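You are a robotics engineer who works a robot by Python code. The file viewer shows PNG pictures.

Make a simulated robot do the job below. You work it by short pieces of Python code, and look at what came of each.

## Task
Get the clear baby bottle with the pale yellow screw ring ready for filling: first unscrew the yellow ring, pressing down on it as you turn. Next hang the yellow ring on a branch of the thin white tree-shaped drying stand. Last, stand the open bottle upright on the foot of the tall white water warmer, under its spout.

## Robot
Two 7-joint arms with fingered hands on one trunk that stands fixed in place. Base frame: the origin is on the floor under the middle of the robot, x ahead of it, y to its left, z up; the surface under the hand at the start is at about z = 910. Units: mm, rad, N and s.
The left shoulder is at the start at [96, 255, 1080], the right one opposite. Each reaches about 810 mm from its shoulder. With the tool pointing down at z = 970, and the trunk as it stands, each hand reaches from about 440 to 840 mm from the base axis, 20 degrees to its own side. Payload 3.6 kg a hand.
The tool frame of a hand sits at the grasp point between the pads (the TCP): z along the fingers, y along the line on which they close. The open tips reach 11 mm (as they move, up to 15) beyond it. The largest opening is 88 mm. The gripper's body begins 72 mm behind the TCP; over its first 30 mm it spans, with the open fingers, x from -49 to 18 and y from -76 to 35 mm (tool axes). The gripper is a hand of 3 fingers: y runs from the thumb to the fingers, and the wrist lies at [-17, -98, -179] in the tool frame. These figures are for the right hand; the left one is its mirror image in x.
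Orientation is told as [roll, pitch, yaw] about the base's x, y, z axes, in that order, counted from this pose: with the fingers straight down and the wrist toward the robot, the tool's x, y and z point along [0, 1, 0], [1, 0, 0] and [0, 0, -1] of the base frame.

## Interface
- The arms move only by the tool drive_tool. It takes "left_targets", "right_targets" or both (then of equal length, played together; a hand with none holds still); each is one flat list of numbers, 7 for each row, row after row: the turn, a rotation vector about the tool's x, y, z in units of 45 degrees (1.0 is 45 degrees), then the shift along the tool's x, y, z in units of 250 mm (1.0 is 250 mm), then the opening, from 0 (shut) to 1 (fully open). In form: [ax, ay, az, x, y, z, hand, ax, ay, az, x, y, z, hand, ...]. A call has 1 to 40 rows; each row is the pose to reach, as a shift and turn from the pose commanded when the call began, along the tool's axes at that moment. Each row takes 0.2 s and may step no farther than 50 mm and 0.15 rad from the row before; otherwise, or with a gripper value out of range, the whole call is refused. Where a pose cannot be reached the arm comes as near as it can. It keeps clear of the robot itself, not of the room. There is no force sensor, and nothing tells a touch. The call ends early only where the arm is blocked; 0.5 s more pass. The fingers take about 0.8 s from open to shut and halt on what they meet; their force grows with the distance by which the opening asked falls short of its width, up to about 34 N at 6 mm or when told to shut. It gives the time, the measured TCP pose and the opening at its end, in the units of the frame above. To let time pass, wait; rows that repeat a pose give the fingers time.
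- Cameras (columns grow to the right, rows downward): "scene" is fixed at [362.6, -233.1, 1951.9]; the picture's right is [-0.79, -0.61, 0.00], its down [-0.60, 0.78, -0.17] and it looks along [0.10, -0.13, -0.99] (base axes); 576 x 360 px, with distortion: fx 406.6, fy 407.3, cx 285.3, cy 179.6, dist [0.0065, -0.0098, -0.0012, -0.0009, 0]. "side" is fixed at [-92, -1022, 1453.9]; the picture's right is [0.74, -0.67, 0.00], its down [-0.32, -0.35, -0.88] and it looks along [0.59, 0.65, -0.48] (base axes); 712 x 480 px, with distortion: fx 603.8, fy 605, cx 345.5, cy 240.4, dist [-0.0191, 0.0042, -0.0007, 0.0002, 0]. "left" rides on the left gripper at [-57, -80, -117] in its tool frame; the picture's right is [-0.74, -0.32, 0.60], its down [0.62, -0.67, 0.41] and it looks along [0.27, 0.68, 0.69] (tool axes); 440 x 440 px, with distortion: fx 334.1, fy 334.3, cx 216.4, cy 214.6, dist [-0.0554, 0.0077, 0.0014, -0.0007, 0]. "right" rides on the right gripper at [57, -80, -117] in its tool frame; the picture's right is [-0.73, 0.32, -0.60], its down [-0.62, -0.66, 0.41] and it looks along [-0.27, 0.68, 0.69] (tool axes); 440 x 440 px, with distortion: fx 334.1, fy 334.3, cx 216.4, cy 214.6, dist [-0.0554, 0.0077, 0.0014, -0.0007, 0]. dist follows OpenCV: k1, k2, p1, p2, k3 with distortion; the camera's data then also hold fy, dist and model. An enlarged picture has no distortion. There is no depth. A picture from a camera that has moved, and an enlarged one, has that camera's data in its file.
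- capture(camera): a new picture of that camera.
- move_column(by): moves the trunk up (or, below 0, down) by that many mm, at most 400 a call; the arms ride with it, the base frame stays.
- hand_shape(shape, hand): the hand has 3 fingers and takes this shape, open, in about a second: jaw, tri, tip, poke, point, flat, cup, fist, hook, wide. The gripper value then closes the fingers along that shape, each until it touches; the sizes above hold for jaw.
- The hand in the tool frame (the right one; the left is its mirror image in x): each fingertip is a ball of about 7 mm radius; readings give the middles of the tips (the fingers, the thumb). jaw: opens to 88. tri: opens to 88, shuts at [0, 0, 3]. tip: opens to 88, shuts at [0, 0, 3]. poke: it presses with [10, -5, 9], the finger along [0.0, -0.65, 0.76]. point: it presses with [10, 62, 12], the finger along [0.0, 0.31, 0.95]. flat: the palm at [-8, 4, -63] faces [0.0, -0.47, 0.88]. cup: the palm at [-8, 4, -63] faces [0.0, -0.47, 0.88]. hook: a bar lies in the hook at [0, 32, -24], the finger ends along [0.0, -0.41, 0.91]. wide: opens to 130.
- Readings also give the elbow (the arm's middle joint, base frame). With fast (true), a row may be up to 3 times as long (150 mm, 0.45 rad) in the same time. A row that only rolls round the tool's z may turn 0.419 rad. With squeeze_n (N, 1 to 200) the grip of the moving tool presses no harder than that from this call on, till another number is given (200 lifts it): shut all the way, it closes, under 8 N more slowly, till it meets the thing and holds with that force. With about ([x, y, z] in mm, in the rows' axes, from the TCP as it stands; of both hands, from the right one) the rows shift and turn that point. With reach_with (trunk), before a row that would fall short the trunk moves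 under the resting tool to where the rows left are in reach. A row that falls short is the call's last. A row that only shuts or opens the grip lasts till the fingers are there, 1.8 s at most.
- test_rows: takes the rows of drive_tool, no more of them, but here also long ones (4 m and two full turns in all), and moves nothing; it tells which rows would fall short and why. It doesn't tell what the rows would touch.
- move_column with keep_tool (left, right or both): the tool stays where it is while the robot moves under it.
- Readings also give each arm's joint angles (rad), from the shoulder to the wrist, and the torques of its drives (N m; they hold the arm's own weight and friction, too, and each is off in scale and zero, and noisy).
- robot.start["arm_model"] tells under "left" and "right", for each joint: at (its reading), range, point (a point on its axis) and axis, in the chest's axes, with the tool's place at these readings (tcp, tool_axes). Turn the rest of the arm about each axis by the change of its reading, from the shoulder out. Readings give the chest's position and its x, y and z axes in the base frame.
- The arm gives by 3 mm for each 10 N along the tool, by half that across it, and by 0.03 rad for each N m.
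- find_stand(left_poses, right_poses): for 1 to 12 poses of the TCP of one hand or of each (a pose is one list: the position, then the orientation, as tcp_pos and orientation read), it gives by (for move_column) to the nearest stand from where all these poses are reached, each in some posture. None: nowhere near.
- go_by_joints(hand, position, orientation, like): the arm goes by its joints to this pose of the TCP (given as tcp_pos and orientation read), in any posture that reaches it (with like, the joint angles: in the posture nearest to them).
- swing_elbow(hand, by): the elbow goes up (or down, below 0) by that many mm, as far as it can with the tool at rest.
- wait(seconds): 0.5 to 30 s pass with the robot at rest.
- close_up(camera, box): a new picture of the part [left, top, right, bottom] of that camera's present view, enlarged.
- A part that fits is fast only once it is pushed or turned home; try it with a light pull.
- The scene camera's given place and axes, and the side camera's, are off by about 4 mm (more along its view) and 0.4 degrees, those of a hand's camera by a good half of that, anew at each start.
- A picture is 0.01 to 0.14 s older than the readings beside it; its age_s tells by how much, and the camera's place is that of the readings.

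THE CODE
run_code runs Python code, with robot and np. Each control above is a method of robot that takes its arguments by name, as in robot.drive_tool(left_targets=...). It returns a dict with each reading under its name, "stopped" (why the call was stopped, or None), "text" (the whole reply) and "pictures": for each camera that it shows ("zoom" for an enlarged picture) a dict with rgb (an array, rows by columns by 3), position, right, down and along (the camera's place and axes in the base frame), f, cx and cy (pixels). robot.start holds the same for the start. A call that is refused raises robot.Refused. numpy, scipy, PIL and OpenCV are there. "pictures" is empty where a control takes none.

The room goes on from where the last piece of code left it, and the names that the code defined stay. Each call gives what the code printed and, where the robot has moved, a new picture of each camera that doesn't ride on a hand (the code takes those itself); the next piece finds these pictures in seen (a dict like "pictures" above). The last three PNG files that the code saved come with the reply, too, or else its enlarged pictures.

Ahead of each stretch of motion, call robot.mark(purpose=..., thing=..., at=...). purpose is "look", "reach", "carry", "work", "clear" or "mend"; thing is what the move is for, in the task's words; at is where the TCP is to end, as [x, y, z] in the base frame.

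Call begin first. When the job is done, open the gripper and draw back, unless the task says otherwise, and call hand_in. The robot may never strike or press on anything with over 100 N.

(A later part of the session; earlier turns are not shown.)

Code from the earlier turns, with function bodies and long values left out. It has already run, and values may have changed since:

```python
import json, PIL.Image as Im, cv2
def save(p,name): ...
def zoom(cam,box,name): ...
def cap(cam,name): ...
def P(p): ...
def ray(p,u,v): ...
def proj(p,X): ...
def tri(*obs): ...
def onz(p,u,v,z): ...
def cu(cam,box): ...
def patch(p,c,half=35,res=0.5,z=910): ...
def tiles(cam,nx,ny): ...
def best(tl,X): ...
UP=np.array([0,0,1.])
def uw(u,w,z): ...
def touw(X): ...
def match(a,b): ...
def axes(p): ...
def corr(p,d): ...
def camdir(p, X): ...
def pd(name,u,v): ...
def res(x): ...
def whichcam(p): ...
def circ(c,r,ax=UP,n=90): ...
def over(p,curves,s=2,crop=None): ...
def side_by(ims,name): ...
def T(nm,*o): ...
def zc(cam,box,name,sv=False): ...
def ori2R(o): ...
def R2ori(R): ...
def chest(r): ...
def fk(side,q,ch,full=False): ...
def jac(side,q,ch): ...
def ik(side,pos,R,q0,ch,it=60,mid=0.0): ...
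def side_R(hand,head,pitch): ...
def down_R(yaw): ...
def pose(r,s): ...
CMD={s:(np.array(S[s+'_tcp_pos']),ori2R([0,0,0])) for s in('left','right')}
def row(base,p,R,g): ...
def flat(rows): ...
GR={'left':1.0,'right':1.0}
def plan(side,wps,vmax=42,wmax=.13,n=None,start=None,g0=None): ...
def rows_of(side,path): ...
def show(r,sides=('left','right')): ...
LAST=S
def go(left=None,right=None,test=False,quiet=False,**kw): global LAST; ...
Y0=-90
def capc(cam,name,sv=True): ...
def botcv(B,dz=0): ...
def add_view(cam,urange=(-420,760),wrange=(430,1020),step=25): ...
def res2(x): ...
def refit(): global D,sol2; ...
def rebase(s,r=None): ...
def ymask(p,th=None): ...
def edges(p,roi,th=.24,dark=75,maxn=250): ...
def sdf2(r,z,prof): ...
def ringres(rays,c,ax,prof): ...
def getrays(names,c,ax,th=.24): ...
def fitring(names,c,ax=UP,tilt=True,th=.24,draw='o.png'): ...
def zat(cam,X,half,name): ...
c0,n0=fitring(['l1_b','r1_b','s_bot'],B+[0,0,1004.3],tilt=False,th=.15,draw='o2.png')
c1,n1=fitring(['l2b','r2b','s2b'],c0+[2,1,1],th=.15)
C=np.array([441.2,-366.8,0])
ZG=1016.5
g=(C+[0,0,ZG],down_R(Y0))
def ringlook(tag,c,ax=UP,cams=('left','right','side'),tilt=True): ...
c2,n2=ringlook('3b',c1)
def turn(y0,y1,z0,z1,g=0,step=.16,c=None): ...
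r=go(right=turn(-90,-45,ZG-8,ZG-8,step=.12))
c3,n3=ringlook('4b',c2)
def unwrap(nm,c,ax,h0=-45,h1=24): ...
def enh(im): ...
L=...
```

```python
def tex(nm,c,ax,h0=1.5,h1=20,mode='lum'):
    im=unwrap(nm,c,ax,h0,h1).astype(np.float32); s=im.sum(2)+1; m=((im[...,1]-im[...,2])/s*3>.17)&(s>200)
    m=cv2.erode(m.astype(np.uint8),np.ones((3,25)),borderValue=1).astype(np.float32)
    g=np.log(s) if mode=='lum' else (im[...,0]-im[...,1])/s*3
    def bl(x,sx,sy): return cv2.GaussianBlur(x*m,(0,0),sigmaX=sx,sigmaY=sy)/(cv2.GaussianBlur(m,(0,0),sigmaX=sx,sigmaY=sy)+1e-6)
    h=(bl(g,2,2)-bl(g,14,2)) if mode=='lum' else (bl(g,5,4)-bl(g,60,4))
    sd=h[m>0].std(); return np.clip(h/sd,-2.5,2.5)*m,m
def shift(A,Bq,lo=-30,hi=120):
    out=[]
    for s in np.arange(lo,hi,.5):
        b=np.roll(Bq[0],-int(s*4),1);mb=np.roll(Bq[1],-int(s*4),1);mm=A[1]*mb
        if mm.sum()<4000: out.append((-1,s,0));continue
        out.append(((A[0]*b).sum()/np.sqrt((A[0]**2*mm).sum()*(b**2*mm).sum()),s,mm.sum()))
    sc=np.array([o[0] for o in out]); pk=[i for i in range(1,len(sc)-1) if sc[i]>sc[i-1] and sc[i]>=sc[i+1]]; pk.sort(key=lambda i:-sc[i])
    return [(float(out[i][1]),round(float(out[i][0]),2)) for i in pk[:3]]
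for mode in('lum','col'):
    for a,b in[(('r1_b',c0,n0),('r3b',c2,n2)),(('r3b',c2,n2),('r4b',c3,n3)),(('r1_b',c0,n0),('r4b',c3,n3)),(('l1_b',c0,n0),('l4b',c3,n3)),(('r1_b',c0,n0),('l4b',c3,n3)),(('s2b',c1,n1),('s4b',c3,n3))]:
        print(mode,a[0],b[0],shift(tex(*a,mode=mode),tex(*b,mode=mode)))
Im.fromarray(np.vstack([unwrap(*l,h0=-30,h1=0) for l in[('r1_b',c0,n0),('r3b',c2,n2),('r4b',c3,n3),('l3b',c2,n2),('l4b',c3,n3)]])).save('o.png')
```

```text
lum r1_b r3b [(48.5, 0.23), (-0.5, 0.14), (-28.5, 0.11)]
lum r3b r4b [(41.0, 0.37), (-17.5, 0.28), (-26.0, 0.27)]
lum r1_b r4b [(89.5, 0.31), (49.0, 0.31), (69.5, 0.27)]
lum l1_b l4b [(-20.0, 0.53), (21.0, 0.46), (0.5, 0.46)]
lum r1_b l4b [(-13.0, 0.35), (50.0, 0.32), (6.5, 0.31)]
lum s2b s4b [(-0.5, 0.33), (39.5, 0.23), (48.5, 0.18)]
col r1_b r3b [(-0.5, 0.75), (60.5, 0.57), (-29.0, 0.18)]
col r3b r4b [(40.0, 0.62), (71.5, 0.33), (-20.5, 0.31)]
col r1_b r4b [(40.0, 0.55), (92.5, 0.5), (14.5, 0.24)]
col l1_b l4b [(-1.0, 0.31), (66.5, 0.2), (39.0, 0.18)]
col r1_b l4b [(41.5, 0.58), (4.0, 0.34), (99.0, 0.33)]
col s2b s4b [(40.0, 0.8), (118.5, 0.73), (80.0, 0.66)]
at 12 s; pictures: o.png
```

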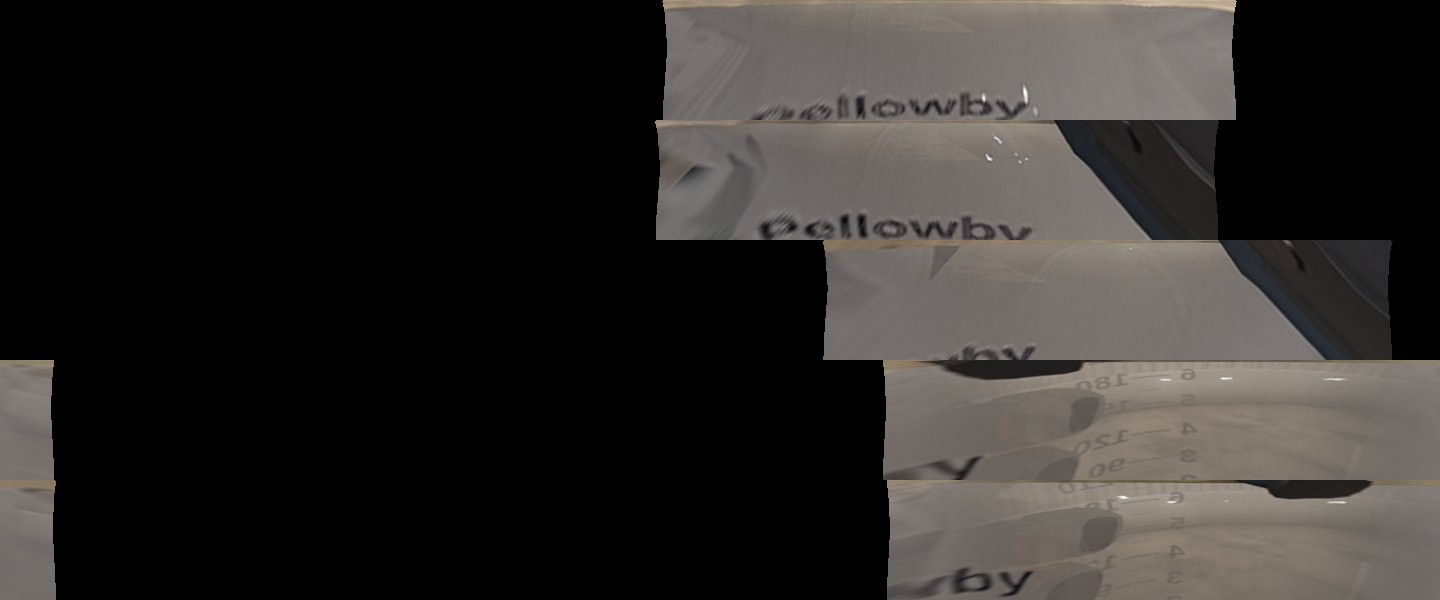

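```python
def inhand(nm,c,r=None,ax=None):
    p,R=pose(r or LAST,'right'); cc,n=fitring([nm],c,-R[:,2] if ax is None else ax,tilt=False,th=.15,draw=None); return (R.T@(cc-p)).round(1)
print(inhand('r4b',c3))
def turn2(y0,y1,z0,z1,c,off0,off1,g=0,step=.17):
    n=int(np.ceil(abs(np.radians(y1-y0))/step))+1
    k=np.arange(n)+.5; v=np.minimum(1,np.minimum(k,n-k)/1.0); t=np.cumsum(v)/v.sum(); out=[]
    for i,x in enumerate(t):
        R=down_R(y0+(y1-y0)*x); f=min(1,(i+1)/3); o=np.array(off0)*(1-f)+np.array(off1)*f
        out.append((c+[0,0,z0+(z1-z0)*x]-R@np.r_[o,0],R,g))
    return out
r=go(right=turn2(-45,45,ZG-8,ZG-8.5,C,[0,0],[-2.5,0])); print(r['right_fingertips']); show(r,['left']); print(r['left_fingertips'])
c4,n4=ringlook('5b',c3); print(inhand('r5b',c4))
print(shift(tex('r4b',c3,n3,mode='col'),tex('r5b',c4,n4,mode='col')))
```

```text
ring [ 440.82 -367.79 1002.45] axis [-0.004, -0.003, 1.0] med res 0.09 {'r4b': 159}
[-5.   0.6 11.9]
t 14.5 stopped None chest [79.6, -0.8, 1083.0]
right [ 439.8 -364.  1015.3] err [0.4 1.  7.3] rot err(base) [-0.007, -0.001, -0.006] open 44.0 
   q [0.133, 1.684, 0.389, 2.065, 1.97, -1.168, -0.244] tau [1.15, 6.78, 0.49, 0.24, -0.31, -0.34, -0.12] elbow [126.2, -562.3, 1123.3]
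[[9.8, 32.2, 2.2], [-9.8, 32.3, 2.5], [-0.3, -35.4, 2.1]]
t 14.5 stopped None chest [79.6, -0.8, 1083.0]
left [ 436.4 -368.7  957.8] err [-1.9 -1.7  0.8] rot err(base) [0.004, 0.003, -0.001] open 46.2 
   q [1.318, -0.36, -1.454, 1.257, 0.106, -0.51, 2.426] tau [11.36, -2.92, 6.0, 2.25, -0.51, 0.17, -0.1] elbow [350.0, 119.1, 960.2]
[[-9.9, 39.1, 3.6], [9.8, 39.0, 3.0], [-0.1, -33.8, 3.1]]
ring [ 441.74 -365.47 1005.18] axis [-0.01, 0.019, 1.0] med res 0.26 {'l5b': 143, 'r5b': 136, 's5b': 129}
ring [ 442.35 -365.45 1004.11] axis [-0.001, 0.007, 1.0] med res 0.2 {'r5b': 136}
[-2.8  0.8 11.2]
[(87.0, 0.69), (53.0, 0.31), (112.0, 0.15)]
at 14 s; pictures: scene, side, o.png
```

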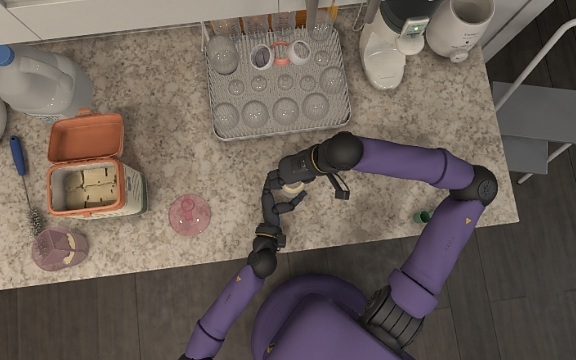

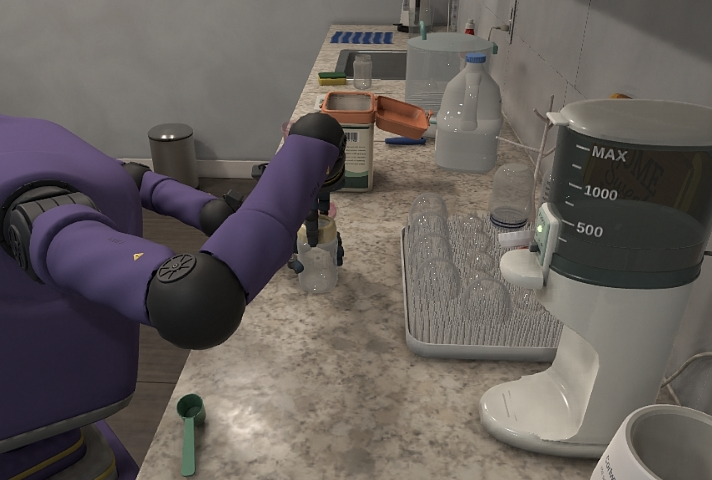

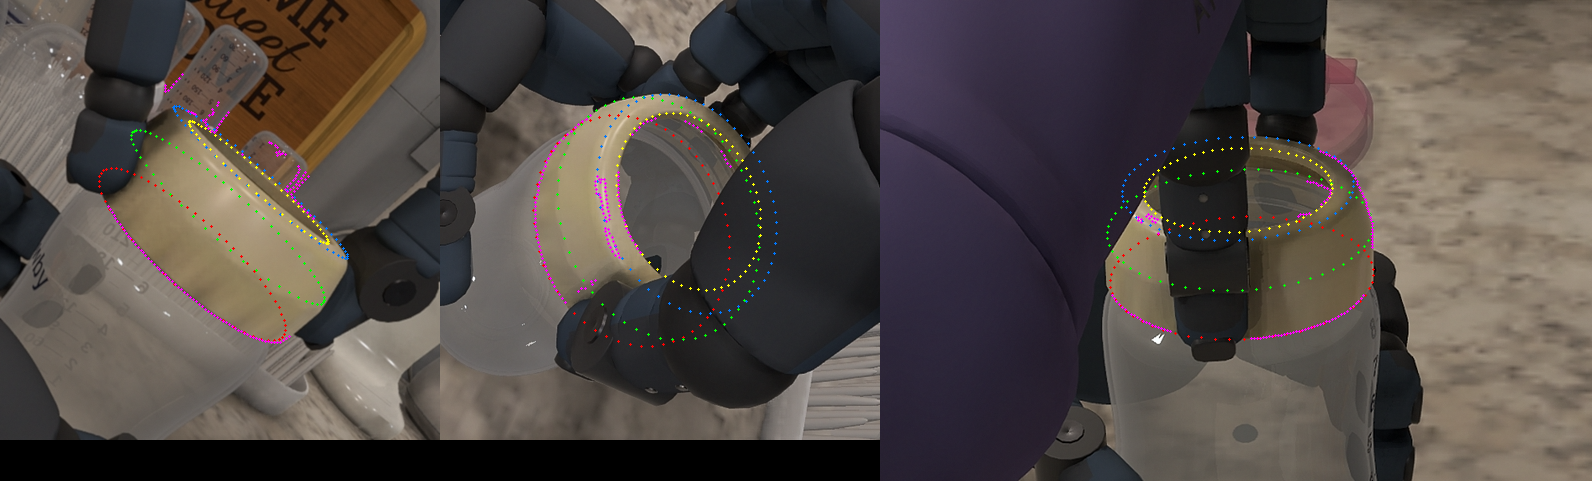

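```python
pth=turn2(45,135,ZG-8.5,ZG-8,C,[-2.5,0],[-2.5,.5]); 
r=go(right=pth); print(r['right_fingertips']); show(r,['left']); print(r['left_fingertips'])
c5,n5=ringlook('6b',c4); print(inhand('r6b',c5))
print(shift(tex('r5b',c4,n4,mode='col'),tex('r6b',c5,n5,mode='col')))
zc('side',[240,170,390,310],'s6'); side_by([over('s2',[],2,(250,130,480,450)),over('s6',[],2,(250,130,480,450)),over('l6b',[],2)],'o2.png')
```

```text
t 17.0 stopped None chest [78.4, -2.0, 1084.0]
right [ 439.8 -366.2 1016.6] err [0.  2.7 8.1] rot err(base) [-0.001, -0.004, -0.004] open 44.3 
   q [-0.527, 2.164, 0.726, 1.559, 2.595, -1.742, -1.955] tau [4.31, 3.21, 0.26, -0.84, -1.13, 0.57, -0.16] elbow [239.7, -503.8, 1208.6]
[[9.8, 32.2, 2.2], [-9.8, 32.3, 2.5], [0.9, -34.0, 2.7]]
t 17.0 stopped None chest [78.4, -2.0, 1084.0]
left [ 437.5 -366.4  957.8] err [-0.8  0.6  0.8] rot err(base) [0.006, 0.004, -0.001] open 46.3 
   q [1.319, -0.361, -1.454, 1.255, 0.11, -0.508, 2.426] tau [11.45, -3.72, 6.15, 1.46, -0.51, 0.33, -0.06] elbow [350.0, 119.1, 960.2]
[[-9.9, 39.1, 3.6], [9.8, 39.0, 3.0], [-0.1, -33.8, 3.1]]
ring [ 442.74 -365.51 1006.57] axis [-0.008, 0.006, 1.0] med res 0.21 {'l6b': 206, 'r6b': 124, 's6b': 137}
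ring [ 442.15 -364.37 1004.6 ] axis [-0.004, 0.001, 1.0] med res 0.13 {'r6b': 124}
[-2.9 -0.3 12. ]
[(88.5, 0.41), (59.0, 0.24), (42.5, -0.06)]
at 17 s; pictures: scene, side, o.png, o2.png
```

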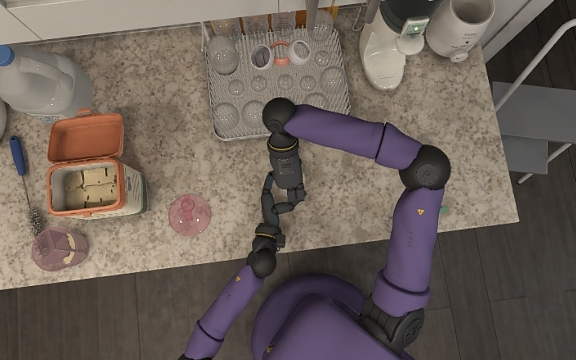

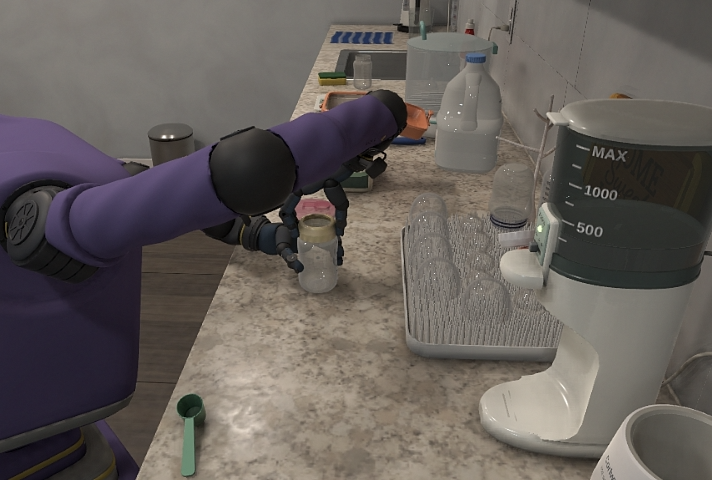

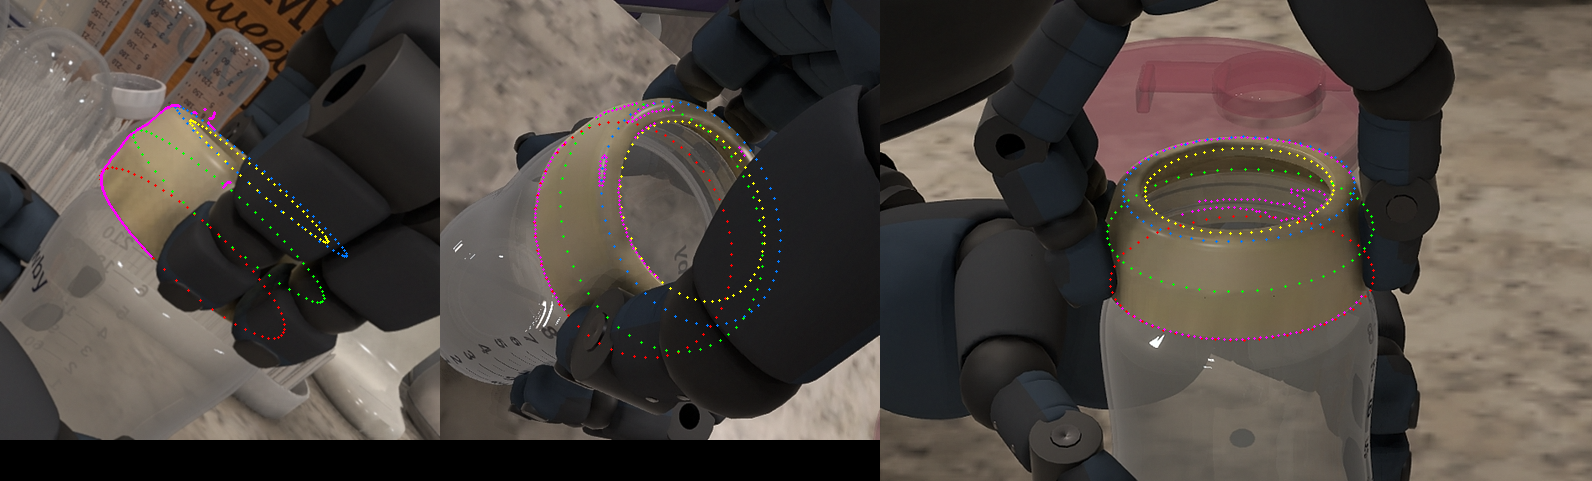

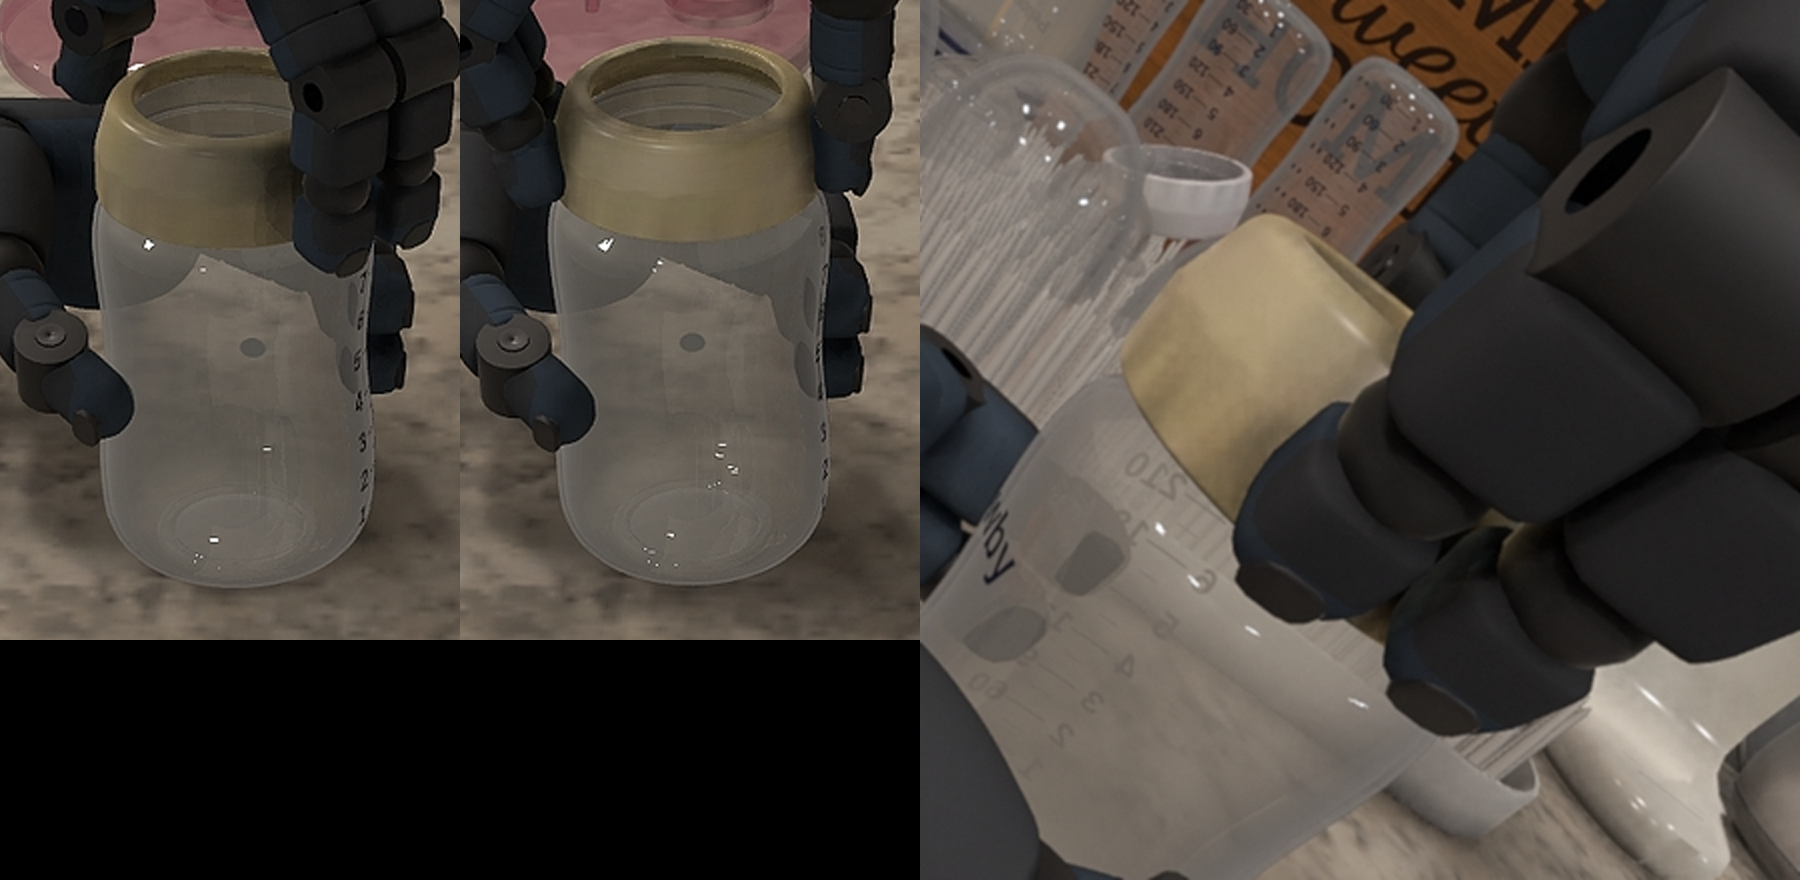

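```python
p,R=CMD['right']
r=go(right=[(p+[0,0,6],R,0),(p+[0,0,12],R,0)]); show(r,['left'])
c6,n6=ringlook('7b',c5)
zc('side',[240,170,390,310],'s7'); side_by([over('s6',[],2,(250,130,480,450)),over('s7',[],2,(250,130,480,450)),over('l7b',[],2)],'o2.png')
```

```text
t 17.9 stopped None chest [81.2, -1.4, 1084.2]
right [ 439.7 -368.7 1018.8] err [-0.1  0.2 -1.7] rot err(base) [-0.003, 0.0, -0.0] open 43.6 
   q [-0.52, 2.166, 0.728, 1.555, 2.597, -1.756, -1.953] tau [10.09, 5.66, 4.95, -2.9, 0.52, -0.68, 0.1] elbow [237.4, -501.5, 1209.0]
t 17.9 stopped None chest [81.2, -1.4, 1084.2]
left [ 436.8 -366.5  959.1] err [-1.5  0.5  2.1] rot err(base) [0.006, 0.001, -0.001] open 46.4 
   q [1.323, -0.358, -1.454, 1.264, 0.108, -0.513, 2.424] tau [9.76, -2.51, 5.68, 1.05, -0.41, -0.14, -0.16] elbow [352.6, 116.6, 963.0]
ring [ 444.61 -366.24 1008.52] axis [-0.034, -0.014, 0.999] med res 0.4 {'l7b': 218, 'r7b': 140, 's7b': 140}
at 18 s; pictures: scene, side, o.png, o2.png
```

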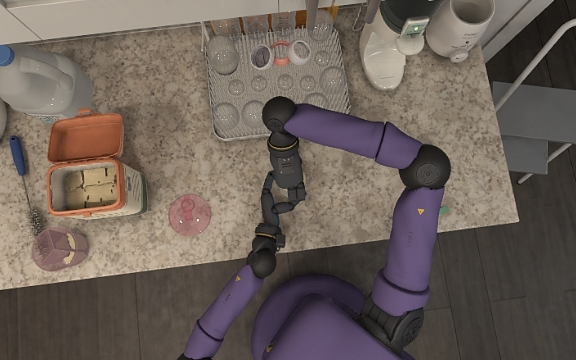

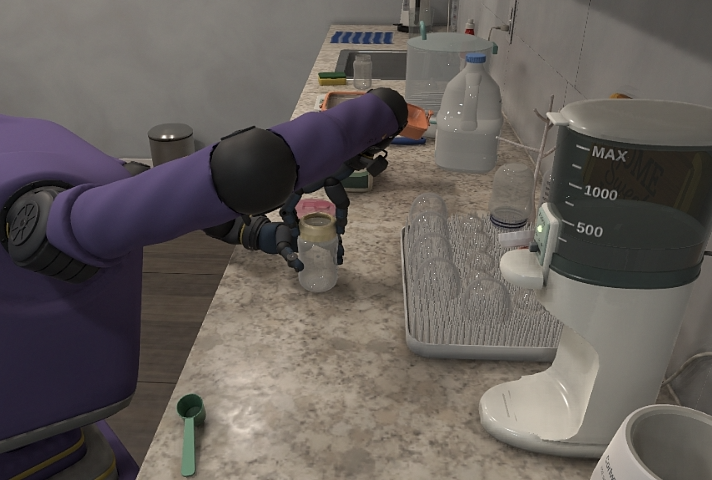

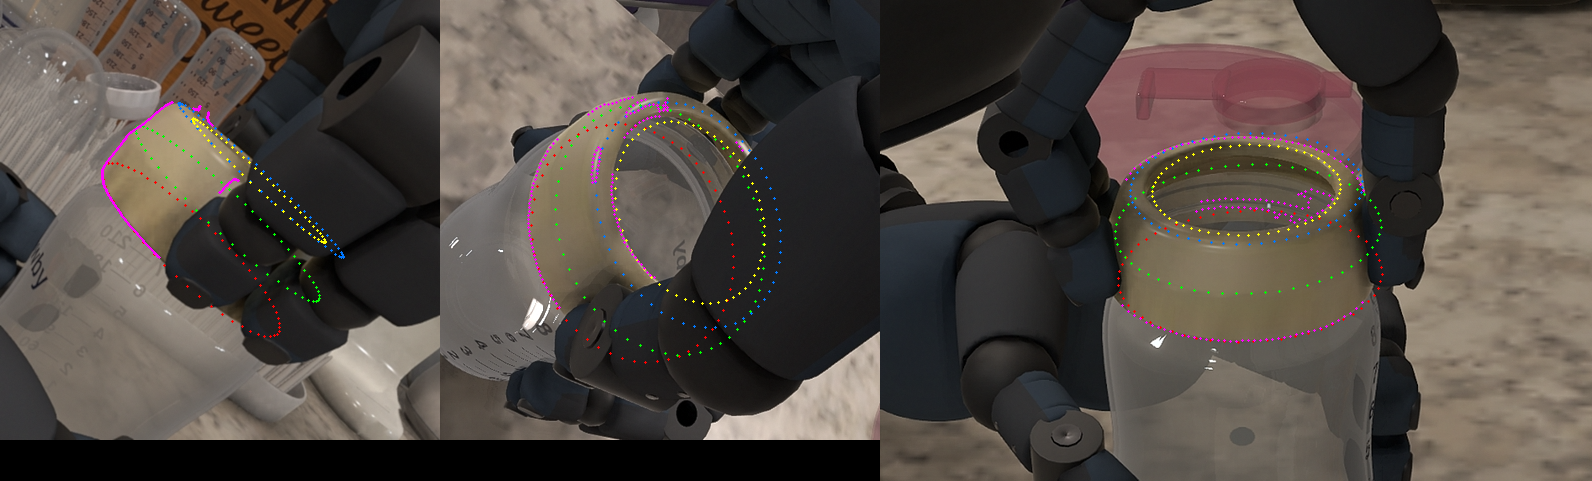

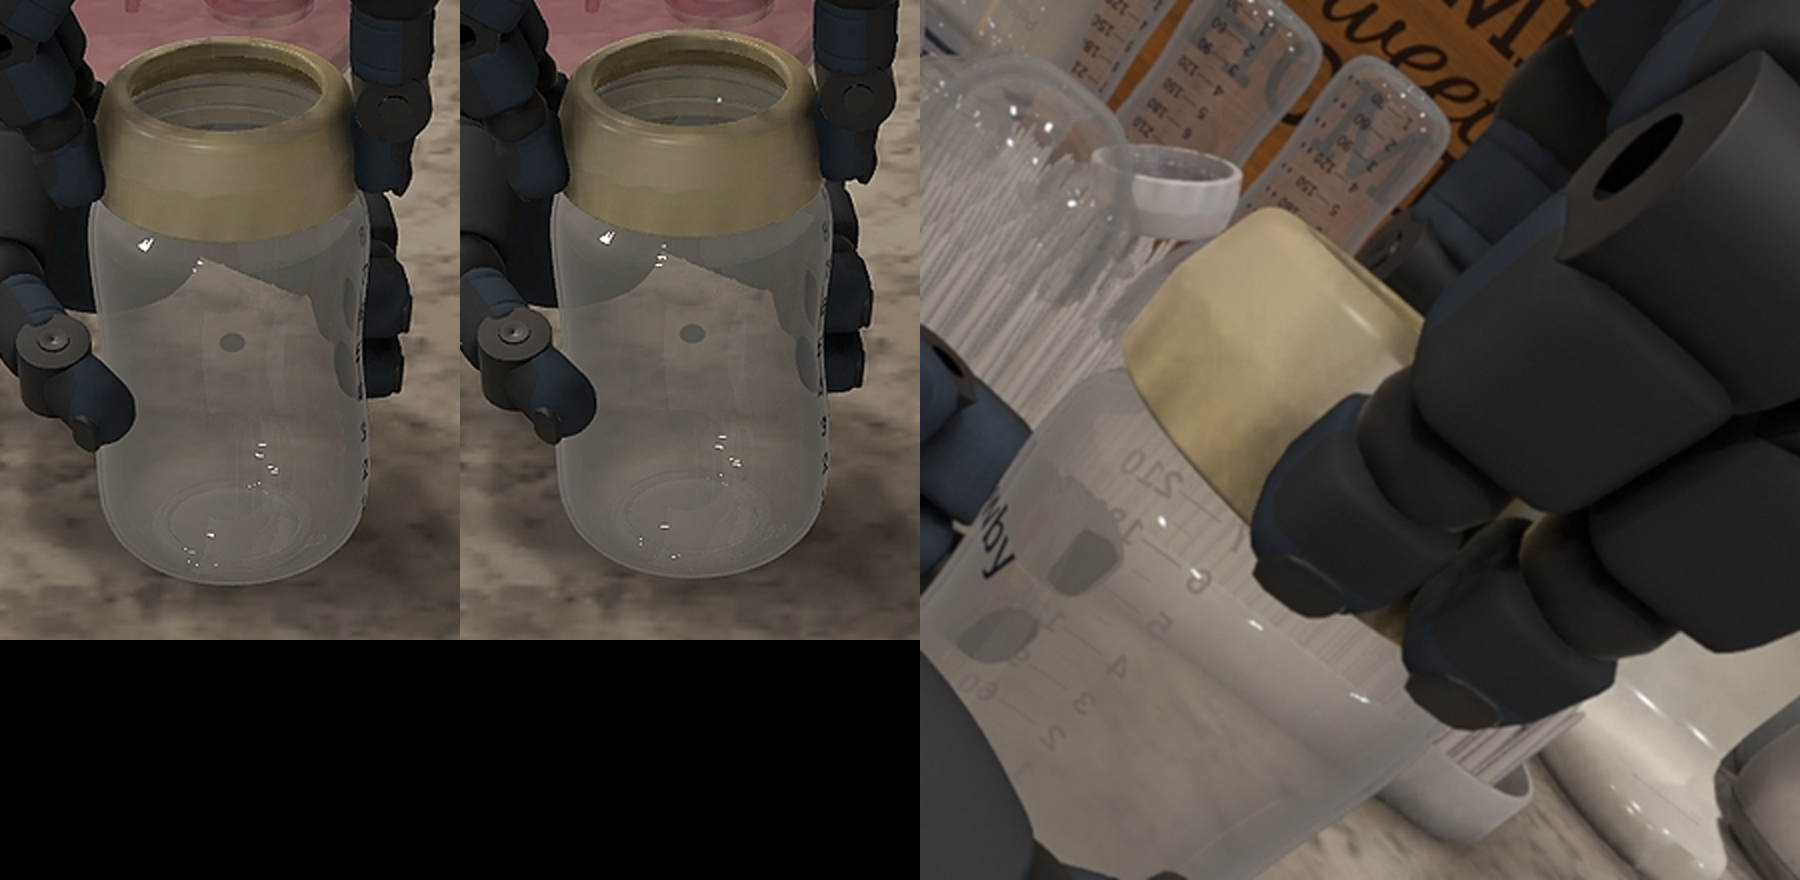

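```python
C=np.array([441.8,-366.3,0]); ZG=1018.5
def roll(y0,y1,p,g,step=.33):
    n=int(np.ceil(abs(np.radians(y1-y0))/step))+1
    k=np.arange(n)+.5; v=np.minimum(1,np.minimum(k,n-k)/1.0); t=np.cumsum(v)/v.sum()
    return [(p,down_R(y0+(y1-y0)*x),g) for x in t]
robot.mark(purpose='work',thing='yellow ring: grip anew for the next turn',at=[441.8,-366.3,ZG])
p,R=CMD['right']; p=p-[0,0,2.5]
r=go(right=[(p,R,0),(p,R,.88)],quiet=True); print(r['right_opening'],r['left_tcp_pos'])
pc=C+[0,0,ZG]
r=go(right=[(pc,R,.88)]+roll(135,25,pc,.88)[:-1],quiet=True) if False else None
# one flowing swing back (rotation vectors stay under half a turn on each side of the call's start only if split, so build them directly)
def rollrows(p,y0,ys,gs):
    b=CMD['right']; sh=list(b[1].T@(p-b[0])/250); return [[0,0,-(y-y0)/45]+sh+[g] for y,g in zip(ys,gs)]
n=13;k=np.arange(n)+.5; v=np.minimum(1,np.minimum(k,n-k)/1.3); ys=135+(-225)*np.cumsum(v)/v.sum(); print(np.radians(np.diff(np.r_[135,ys])).round(2))
rr=rollrows(pc,135,ys,[.88]*n)
print(robot.test_rows(right_targets=flat(rr))['text'])
```

```text
79.2 [438.0, -366.7, 958.5]
[-0.13 -0.33 -0.33 -0.33 -0.33 -0.33 -0.33 -0.33 -0.33 -0.33 -0.33 -0.33 -0.13]
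every row is in reach
right fingertips at the last pose, as now bent (base frame): [[452.0, -412.0, 1015.0], [432.0, -412.0, 1015.0], [442.0, -317.0, 1016.0]]
at 19 s; pictures: scene, side
```

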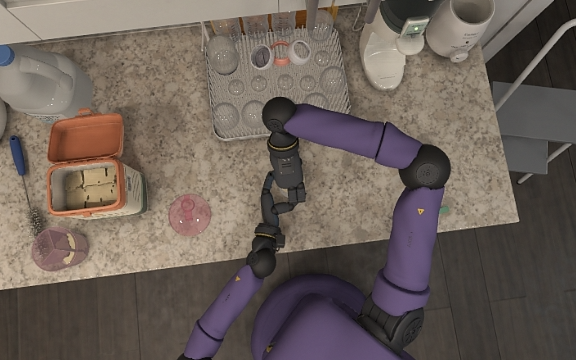

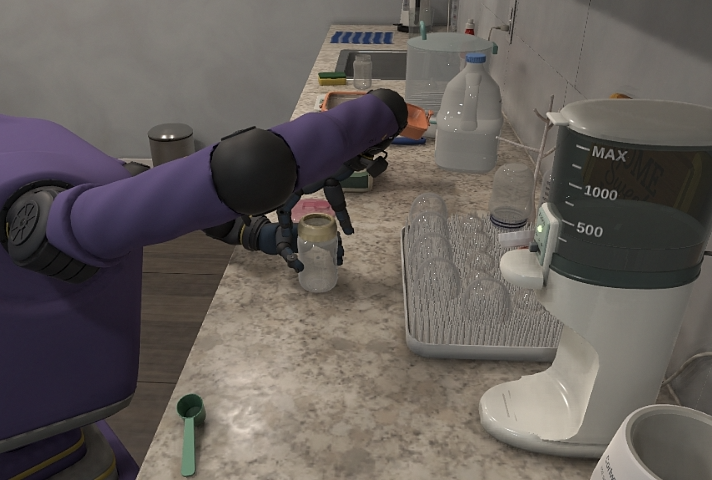

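```python
def drive_rows(rr,p,R,g,**kw):
    global LAST
    r=robot.drive_tool(right_targets=flat(rr),**kw); LAST=r; CMD['right']=(np.array(p),R); GR['right']=g
    if r['stopped']: print('STOPPED',r['text'])
    show(r); return r
r=drive_rows(rr,pc,down_R(-90),.88)
c7,n7=ringlook('8b',c5); print(inhand('r8b',c7))
```

```text
t 22.3 stopped None chest [81.1, -1.1, 1084.0]
left [ 437.9 -366.7  958.6] err [-0.4  0.3  1.6] rot err(base) [0.004, 0.003, -0.001] open 46.6 
   q [1.321, -0.358, -1.454, 1.262, 0.108, -0.51, 2.424] tau [11.24, -4.59, 5.59, 1.78, -0.38, 0.23, -0.12] elbow [352.0, 118.7, 961.1]
right [ 442.1 -364.  1018.6] err [0.3 2.3 0.1] rot err(base) [0.0, 0.002, -0.004] open 77.6 
   q [-0.225, 2.417, 0.555, 2.11, 1.81, -1.679, 2.461] tau [7.46, 4.04, 3.12, -3.35, -0.39, -0.32, 0.06] elbow [217.9, -449.4, 1294.5]
ring [ 443.4  -364.83 1006.96] axis [-0.036, 0.047, 0.998] med res 0.29 {'l8b': 179, 'r8b': 123, 's8b': 151}
ring [ 442.28 -364.93 1005.53] axis [0.002, -0.0, 1.0] med res 0.13 {'r8b': 123}
[ 0.2  0.9 13.1]
at 22 s; pictures: scene, side, o.png
```

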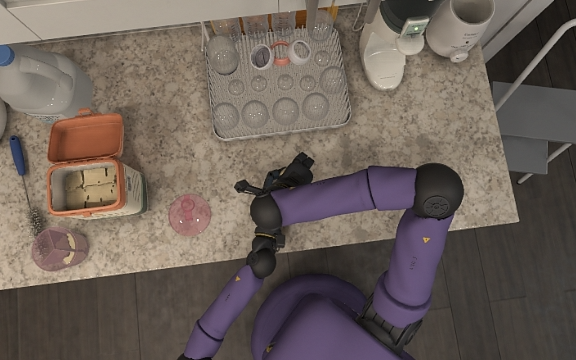

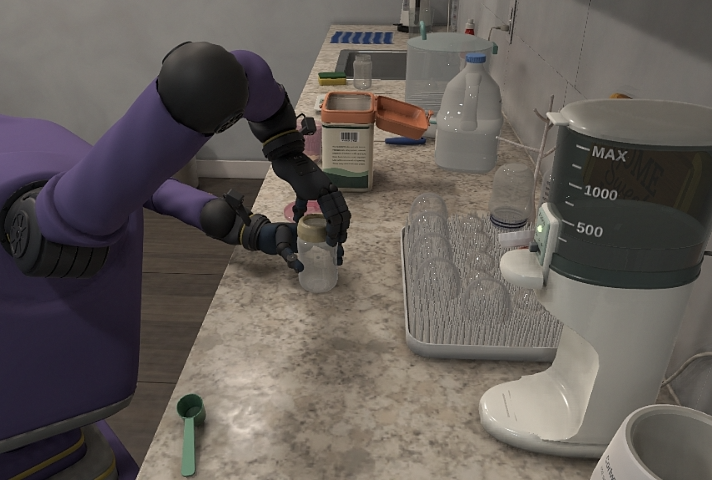

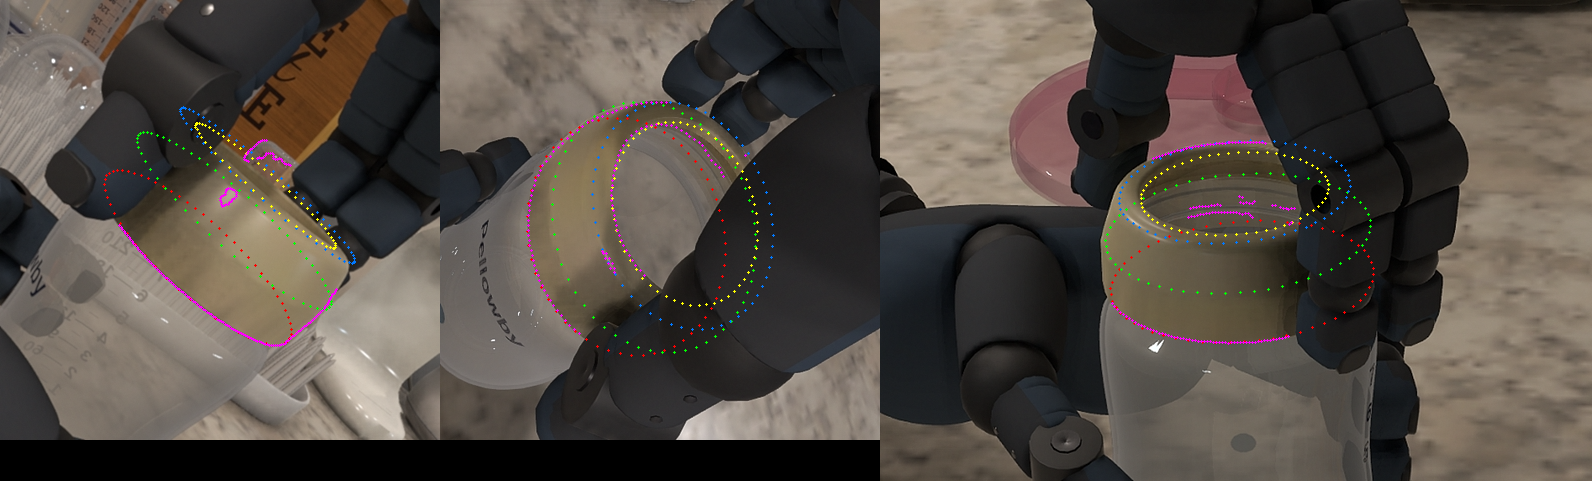

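```python
def stroke(y0,y1,zg,press,rise,off=(-2,.5),step=.2):
    b=CMD['right']; out=[]
    def add(p,y,g): out.append([0,0,-(y-y0)/45]+list(b[1].T@(p-b[0])/250)+[g])
    add(b[0],y0,0); add(C+[0,0,zg-press*.6],y0,0); add(C+[0,0,zg-press],y0+1,0)
    n=int(np.ceil(np.radians(y1-y0)/step))+1; k=np.arange(n)+.5; v=np.minimum(1,np.minimum(k,n-k)/1.5); t=np.cumsum(v)/v.sum()
    for i,x in enumerate(t):
        y=y0+1+(y1-y0-1)*x; p=C+[0,0,zg-press+rise*x]-down_R(y)@np.r_[np.array(off)*min(1,(i+1)/5),0]; add(p,y,0)
    return out,p
rr,pe=stroke(-90,135,ZG,8.5,1.2); print(len(rr))
robot.mark(purpose='work',thing='yellow ring: press down and unscrew',at=[float(x) for x in pe])
r=drive_rows(rr,pe,down_R(135),0); print(r['right_fingertips'])
c8,n8=ringlook('9b',c7); print(inhand('r9b',c8))
zc('side',[240,170,390,310],'s9'); side_by([over('s6',[],2,(250,130,480,450)),over('s9',[],2,(250,130,480,450)),over('l9b',[],2)],'o2.png')
```

```text
24
t 28.5 stopped None chest [79.4, -1.3, 1082.3]
left [ 437.5 -366.7  958.8] err [-0.8  0.3  1.8] rot err(base) [0.004, 0.001, 0.001] open 47.2 
   q [1.319, -0.361, -1.452, 1.258, 0.105, -0.513, 2.424] tau [11.95, -2.9, 6.81, 1.53, -0.49, 0.29, 0.02] elbow [349.2, 118.0, 959.4]
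right [ 443.  -366.  1018.3] err [2.3 2.1 7.1] rot err(base) [0.005, -0.005, -0.004] open 44.1 
   q [-0.531, 2.168, 0.74, 1.548, 2.601, -1.752, -1.951] tau [3.87, 3.69, -0.08, -1.02, -1.63, 0.0, -0.09] elbow [243.0, -502.3, 1207.1]
[[10.2, 32.7, 2.8], [-9.3, 33.1, 3.4], [-2.3, -34.1, 2.1]]
ring [ 443.75 -365.14 1006.98] axis [-0.025, 0.0, 1.0] med res 0.29 {'l9b': 231, 'r9b': 151, 's9b': 130}
ring [ 443.   -364.35 1005.54] axis [-0.005, -0.005, 1.0] med res 0.11 {'r9b': 151}
[-1.1  1.2 12.8]
at 28 s; pictures: scene, side, o.png, o2.png
```

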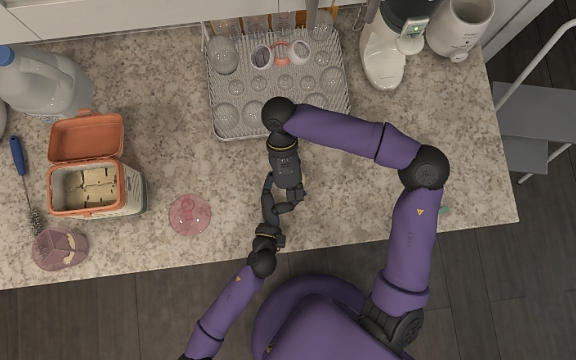

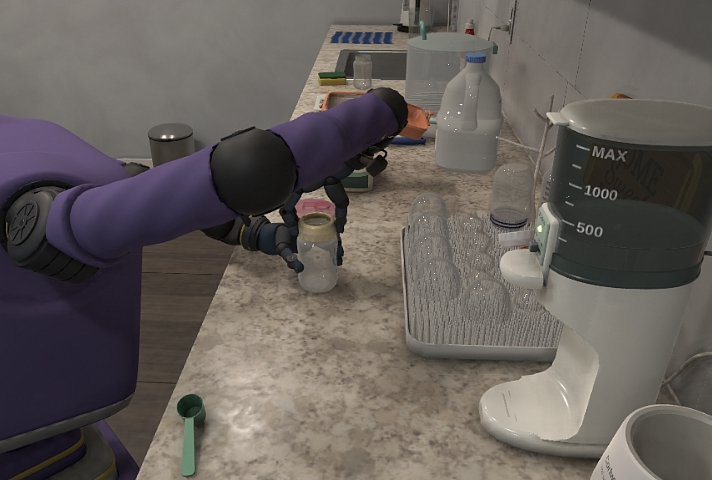

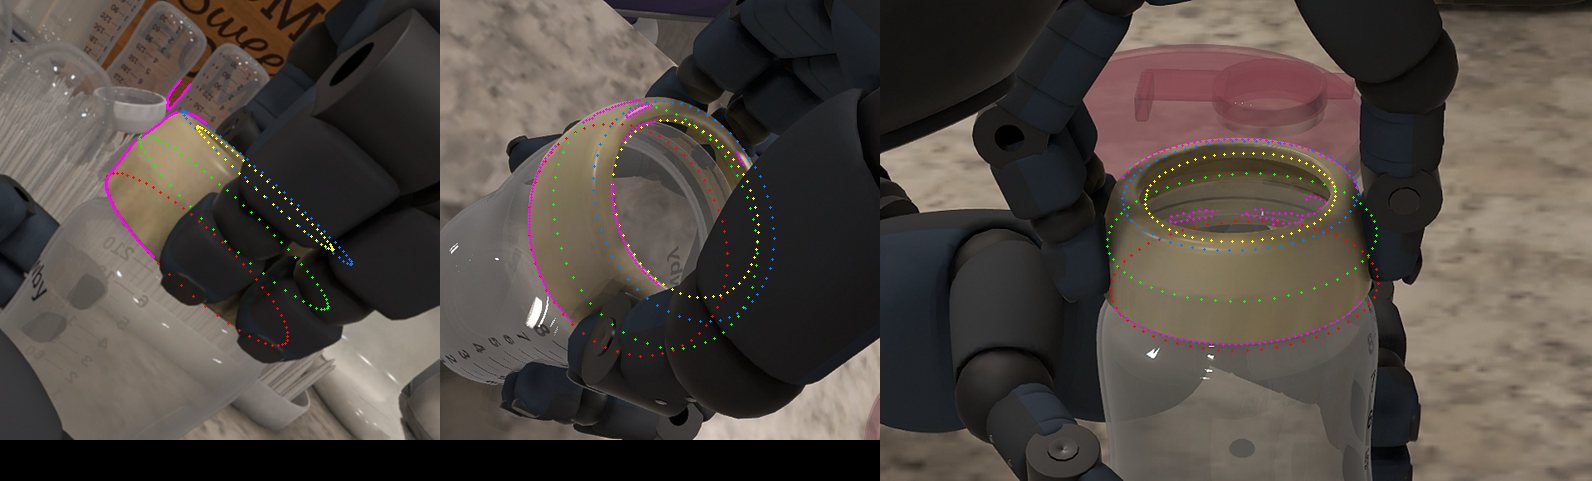

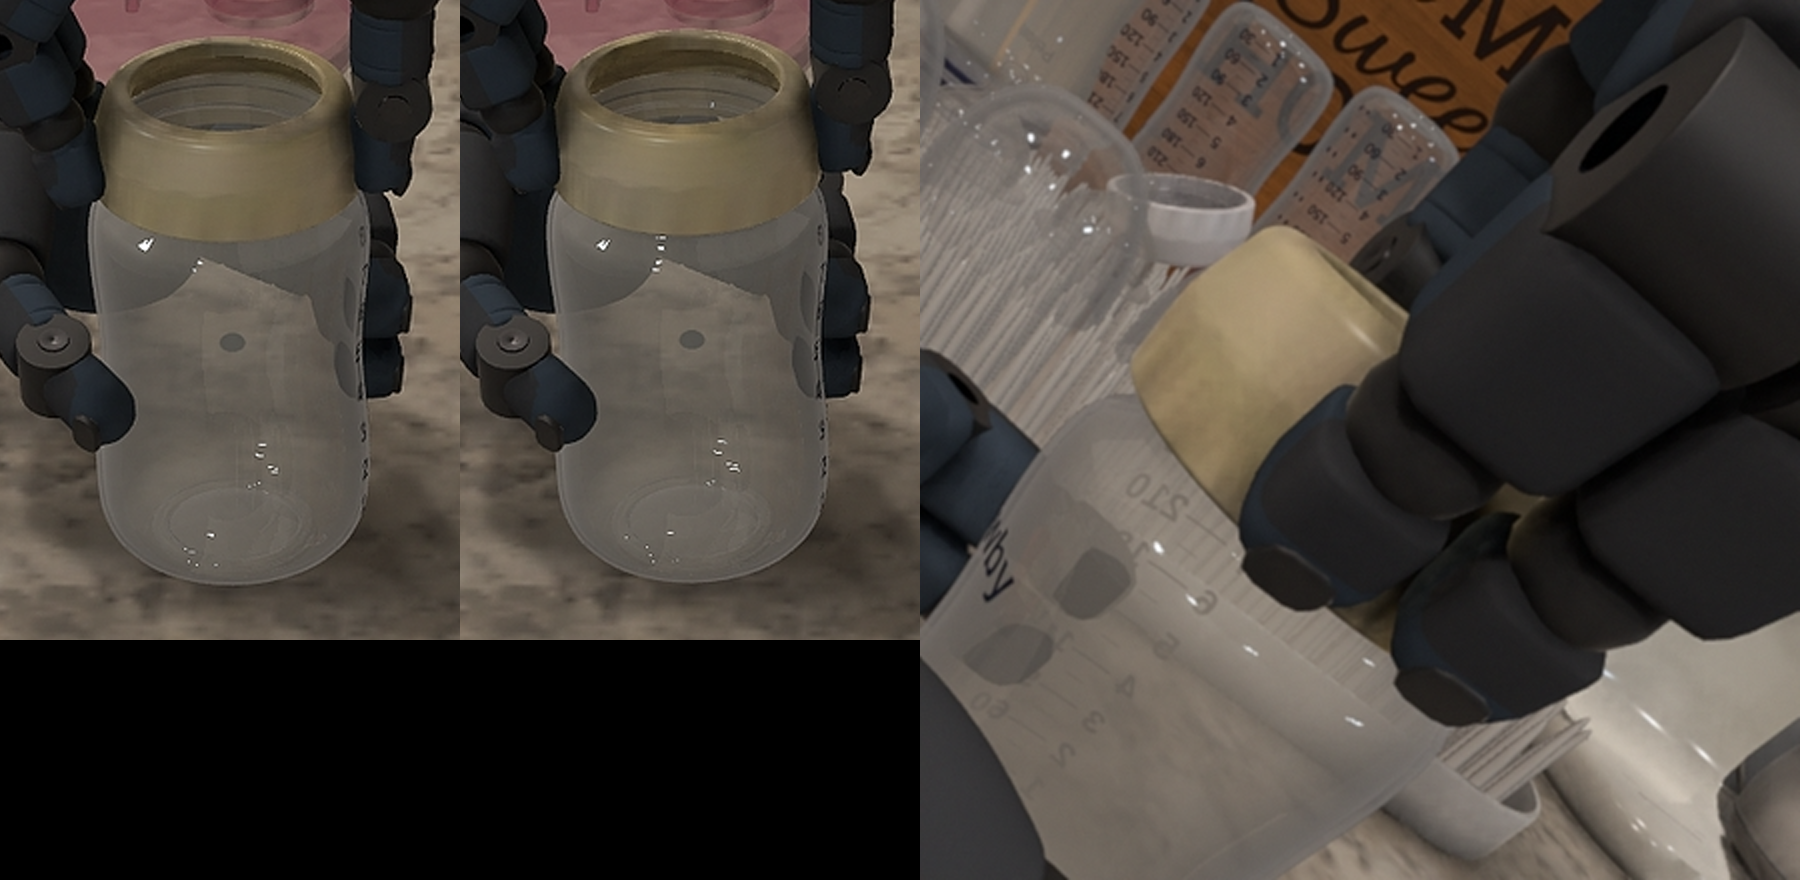

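```python
p,R=CMD['right']
r=go(right=[(p+[0,0,6],R,0),(p+[0,0,12],R,0)]); show(r,['left'])
zat('left',c8+[0,0,10],55,'l10b')
zc('side',[240,170,390,310],'s10'); side_by([over('s9',[],2,(250,130,480,450)),over('s10',[],2,(250,130,480,450)),over('l10b',[],2)],'o2.png')
```

```text
t 29.2 stopped None chest [81.2, -2.2, 1082.9]
right [ 440.4 -366.7 1023.8] err [-0.3  1.4  0.6] rot err(base) [-0.004, 0.001, -0.0] open 43.6 
   q [-0.522, 2.169, 0.742, 1.545, 2.602, -1.766, -1.943] tau [9.75, 4.44, 4.02, -1.95, 0.17, -0.46, 0.19] elbow [240.1, -503.3, 1207.2]
t 29.2 stopped None chest [81.2, -2.2, 1082.9]
left [ 438.  -367.   959.1] err [-0.3  0.   2.1] rot err(base) [0.006, 0.003, -0.003] open 46.8 
   q [1.325, -0.358, -1.454, 1.264, 0.11, -0.513, 2.424] tau [11.08, -2.85, 6.33, 1.53, -0.55, -0.02, -0.01] elbow [349.8, 117.3, 962.3]
at 29 s; pictures: scene, side, o2.png
```

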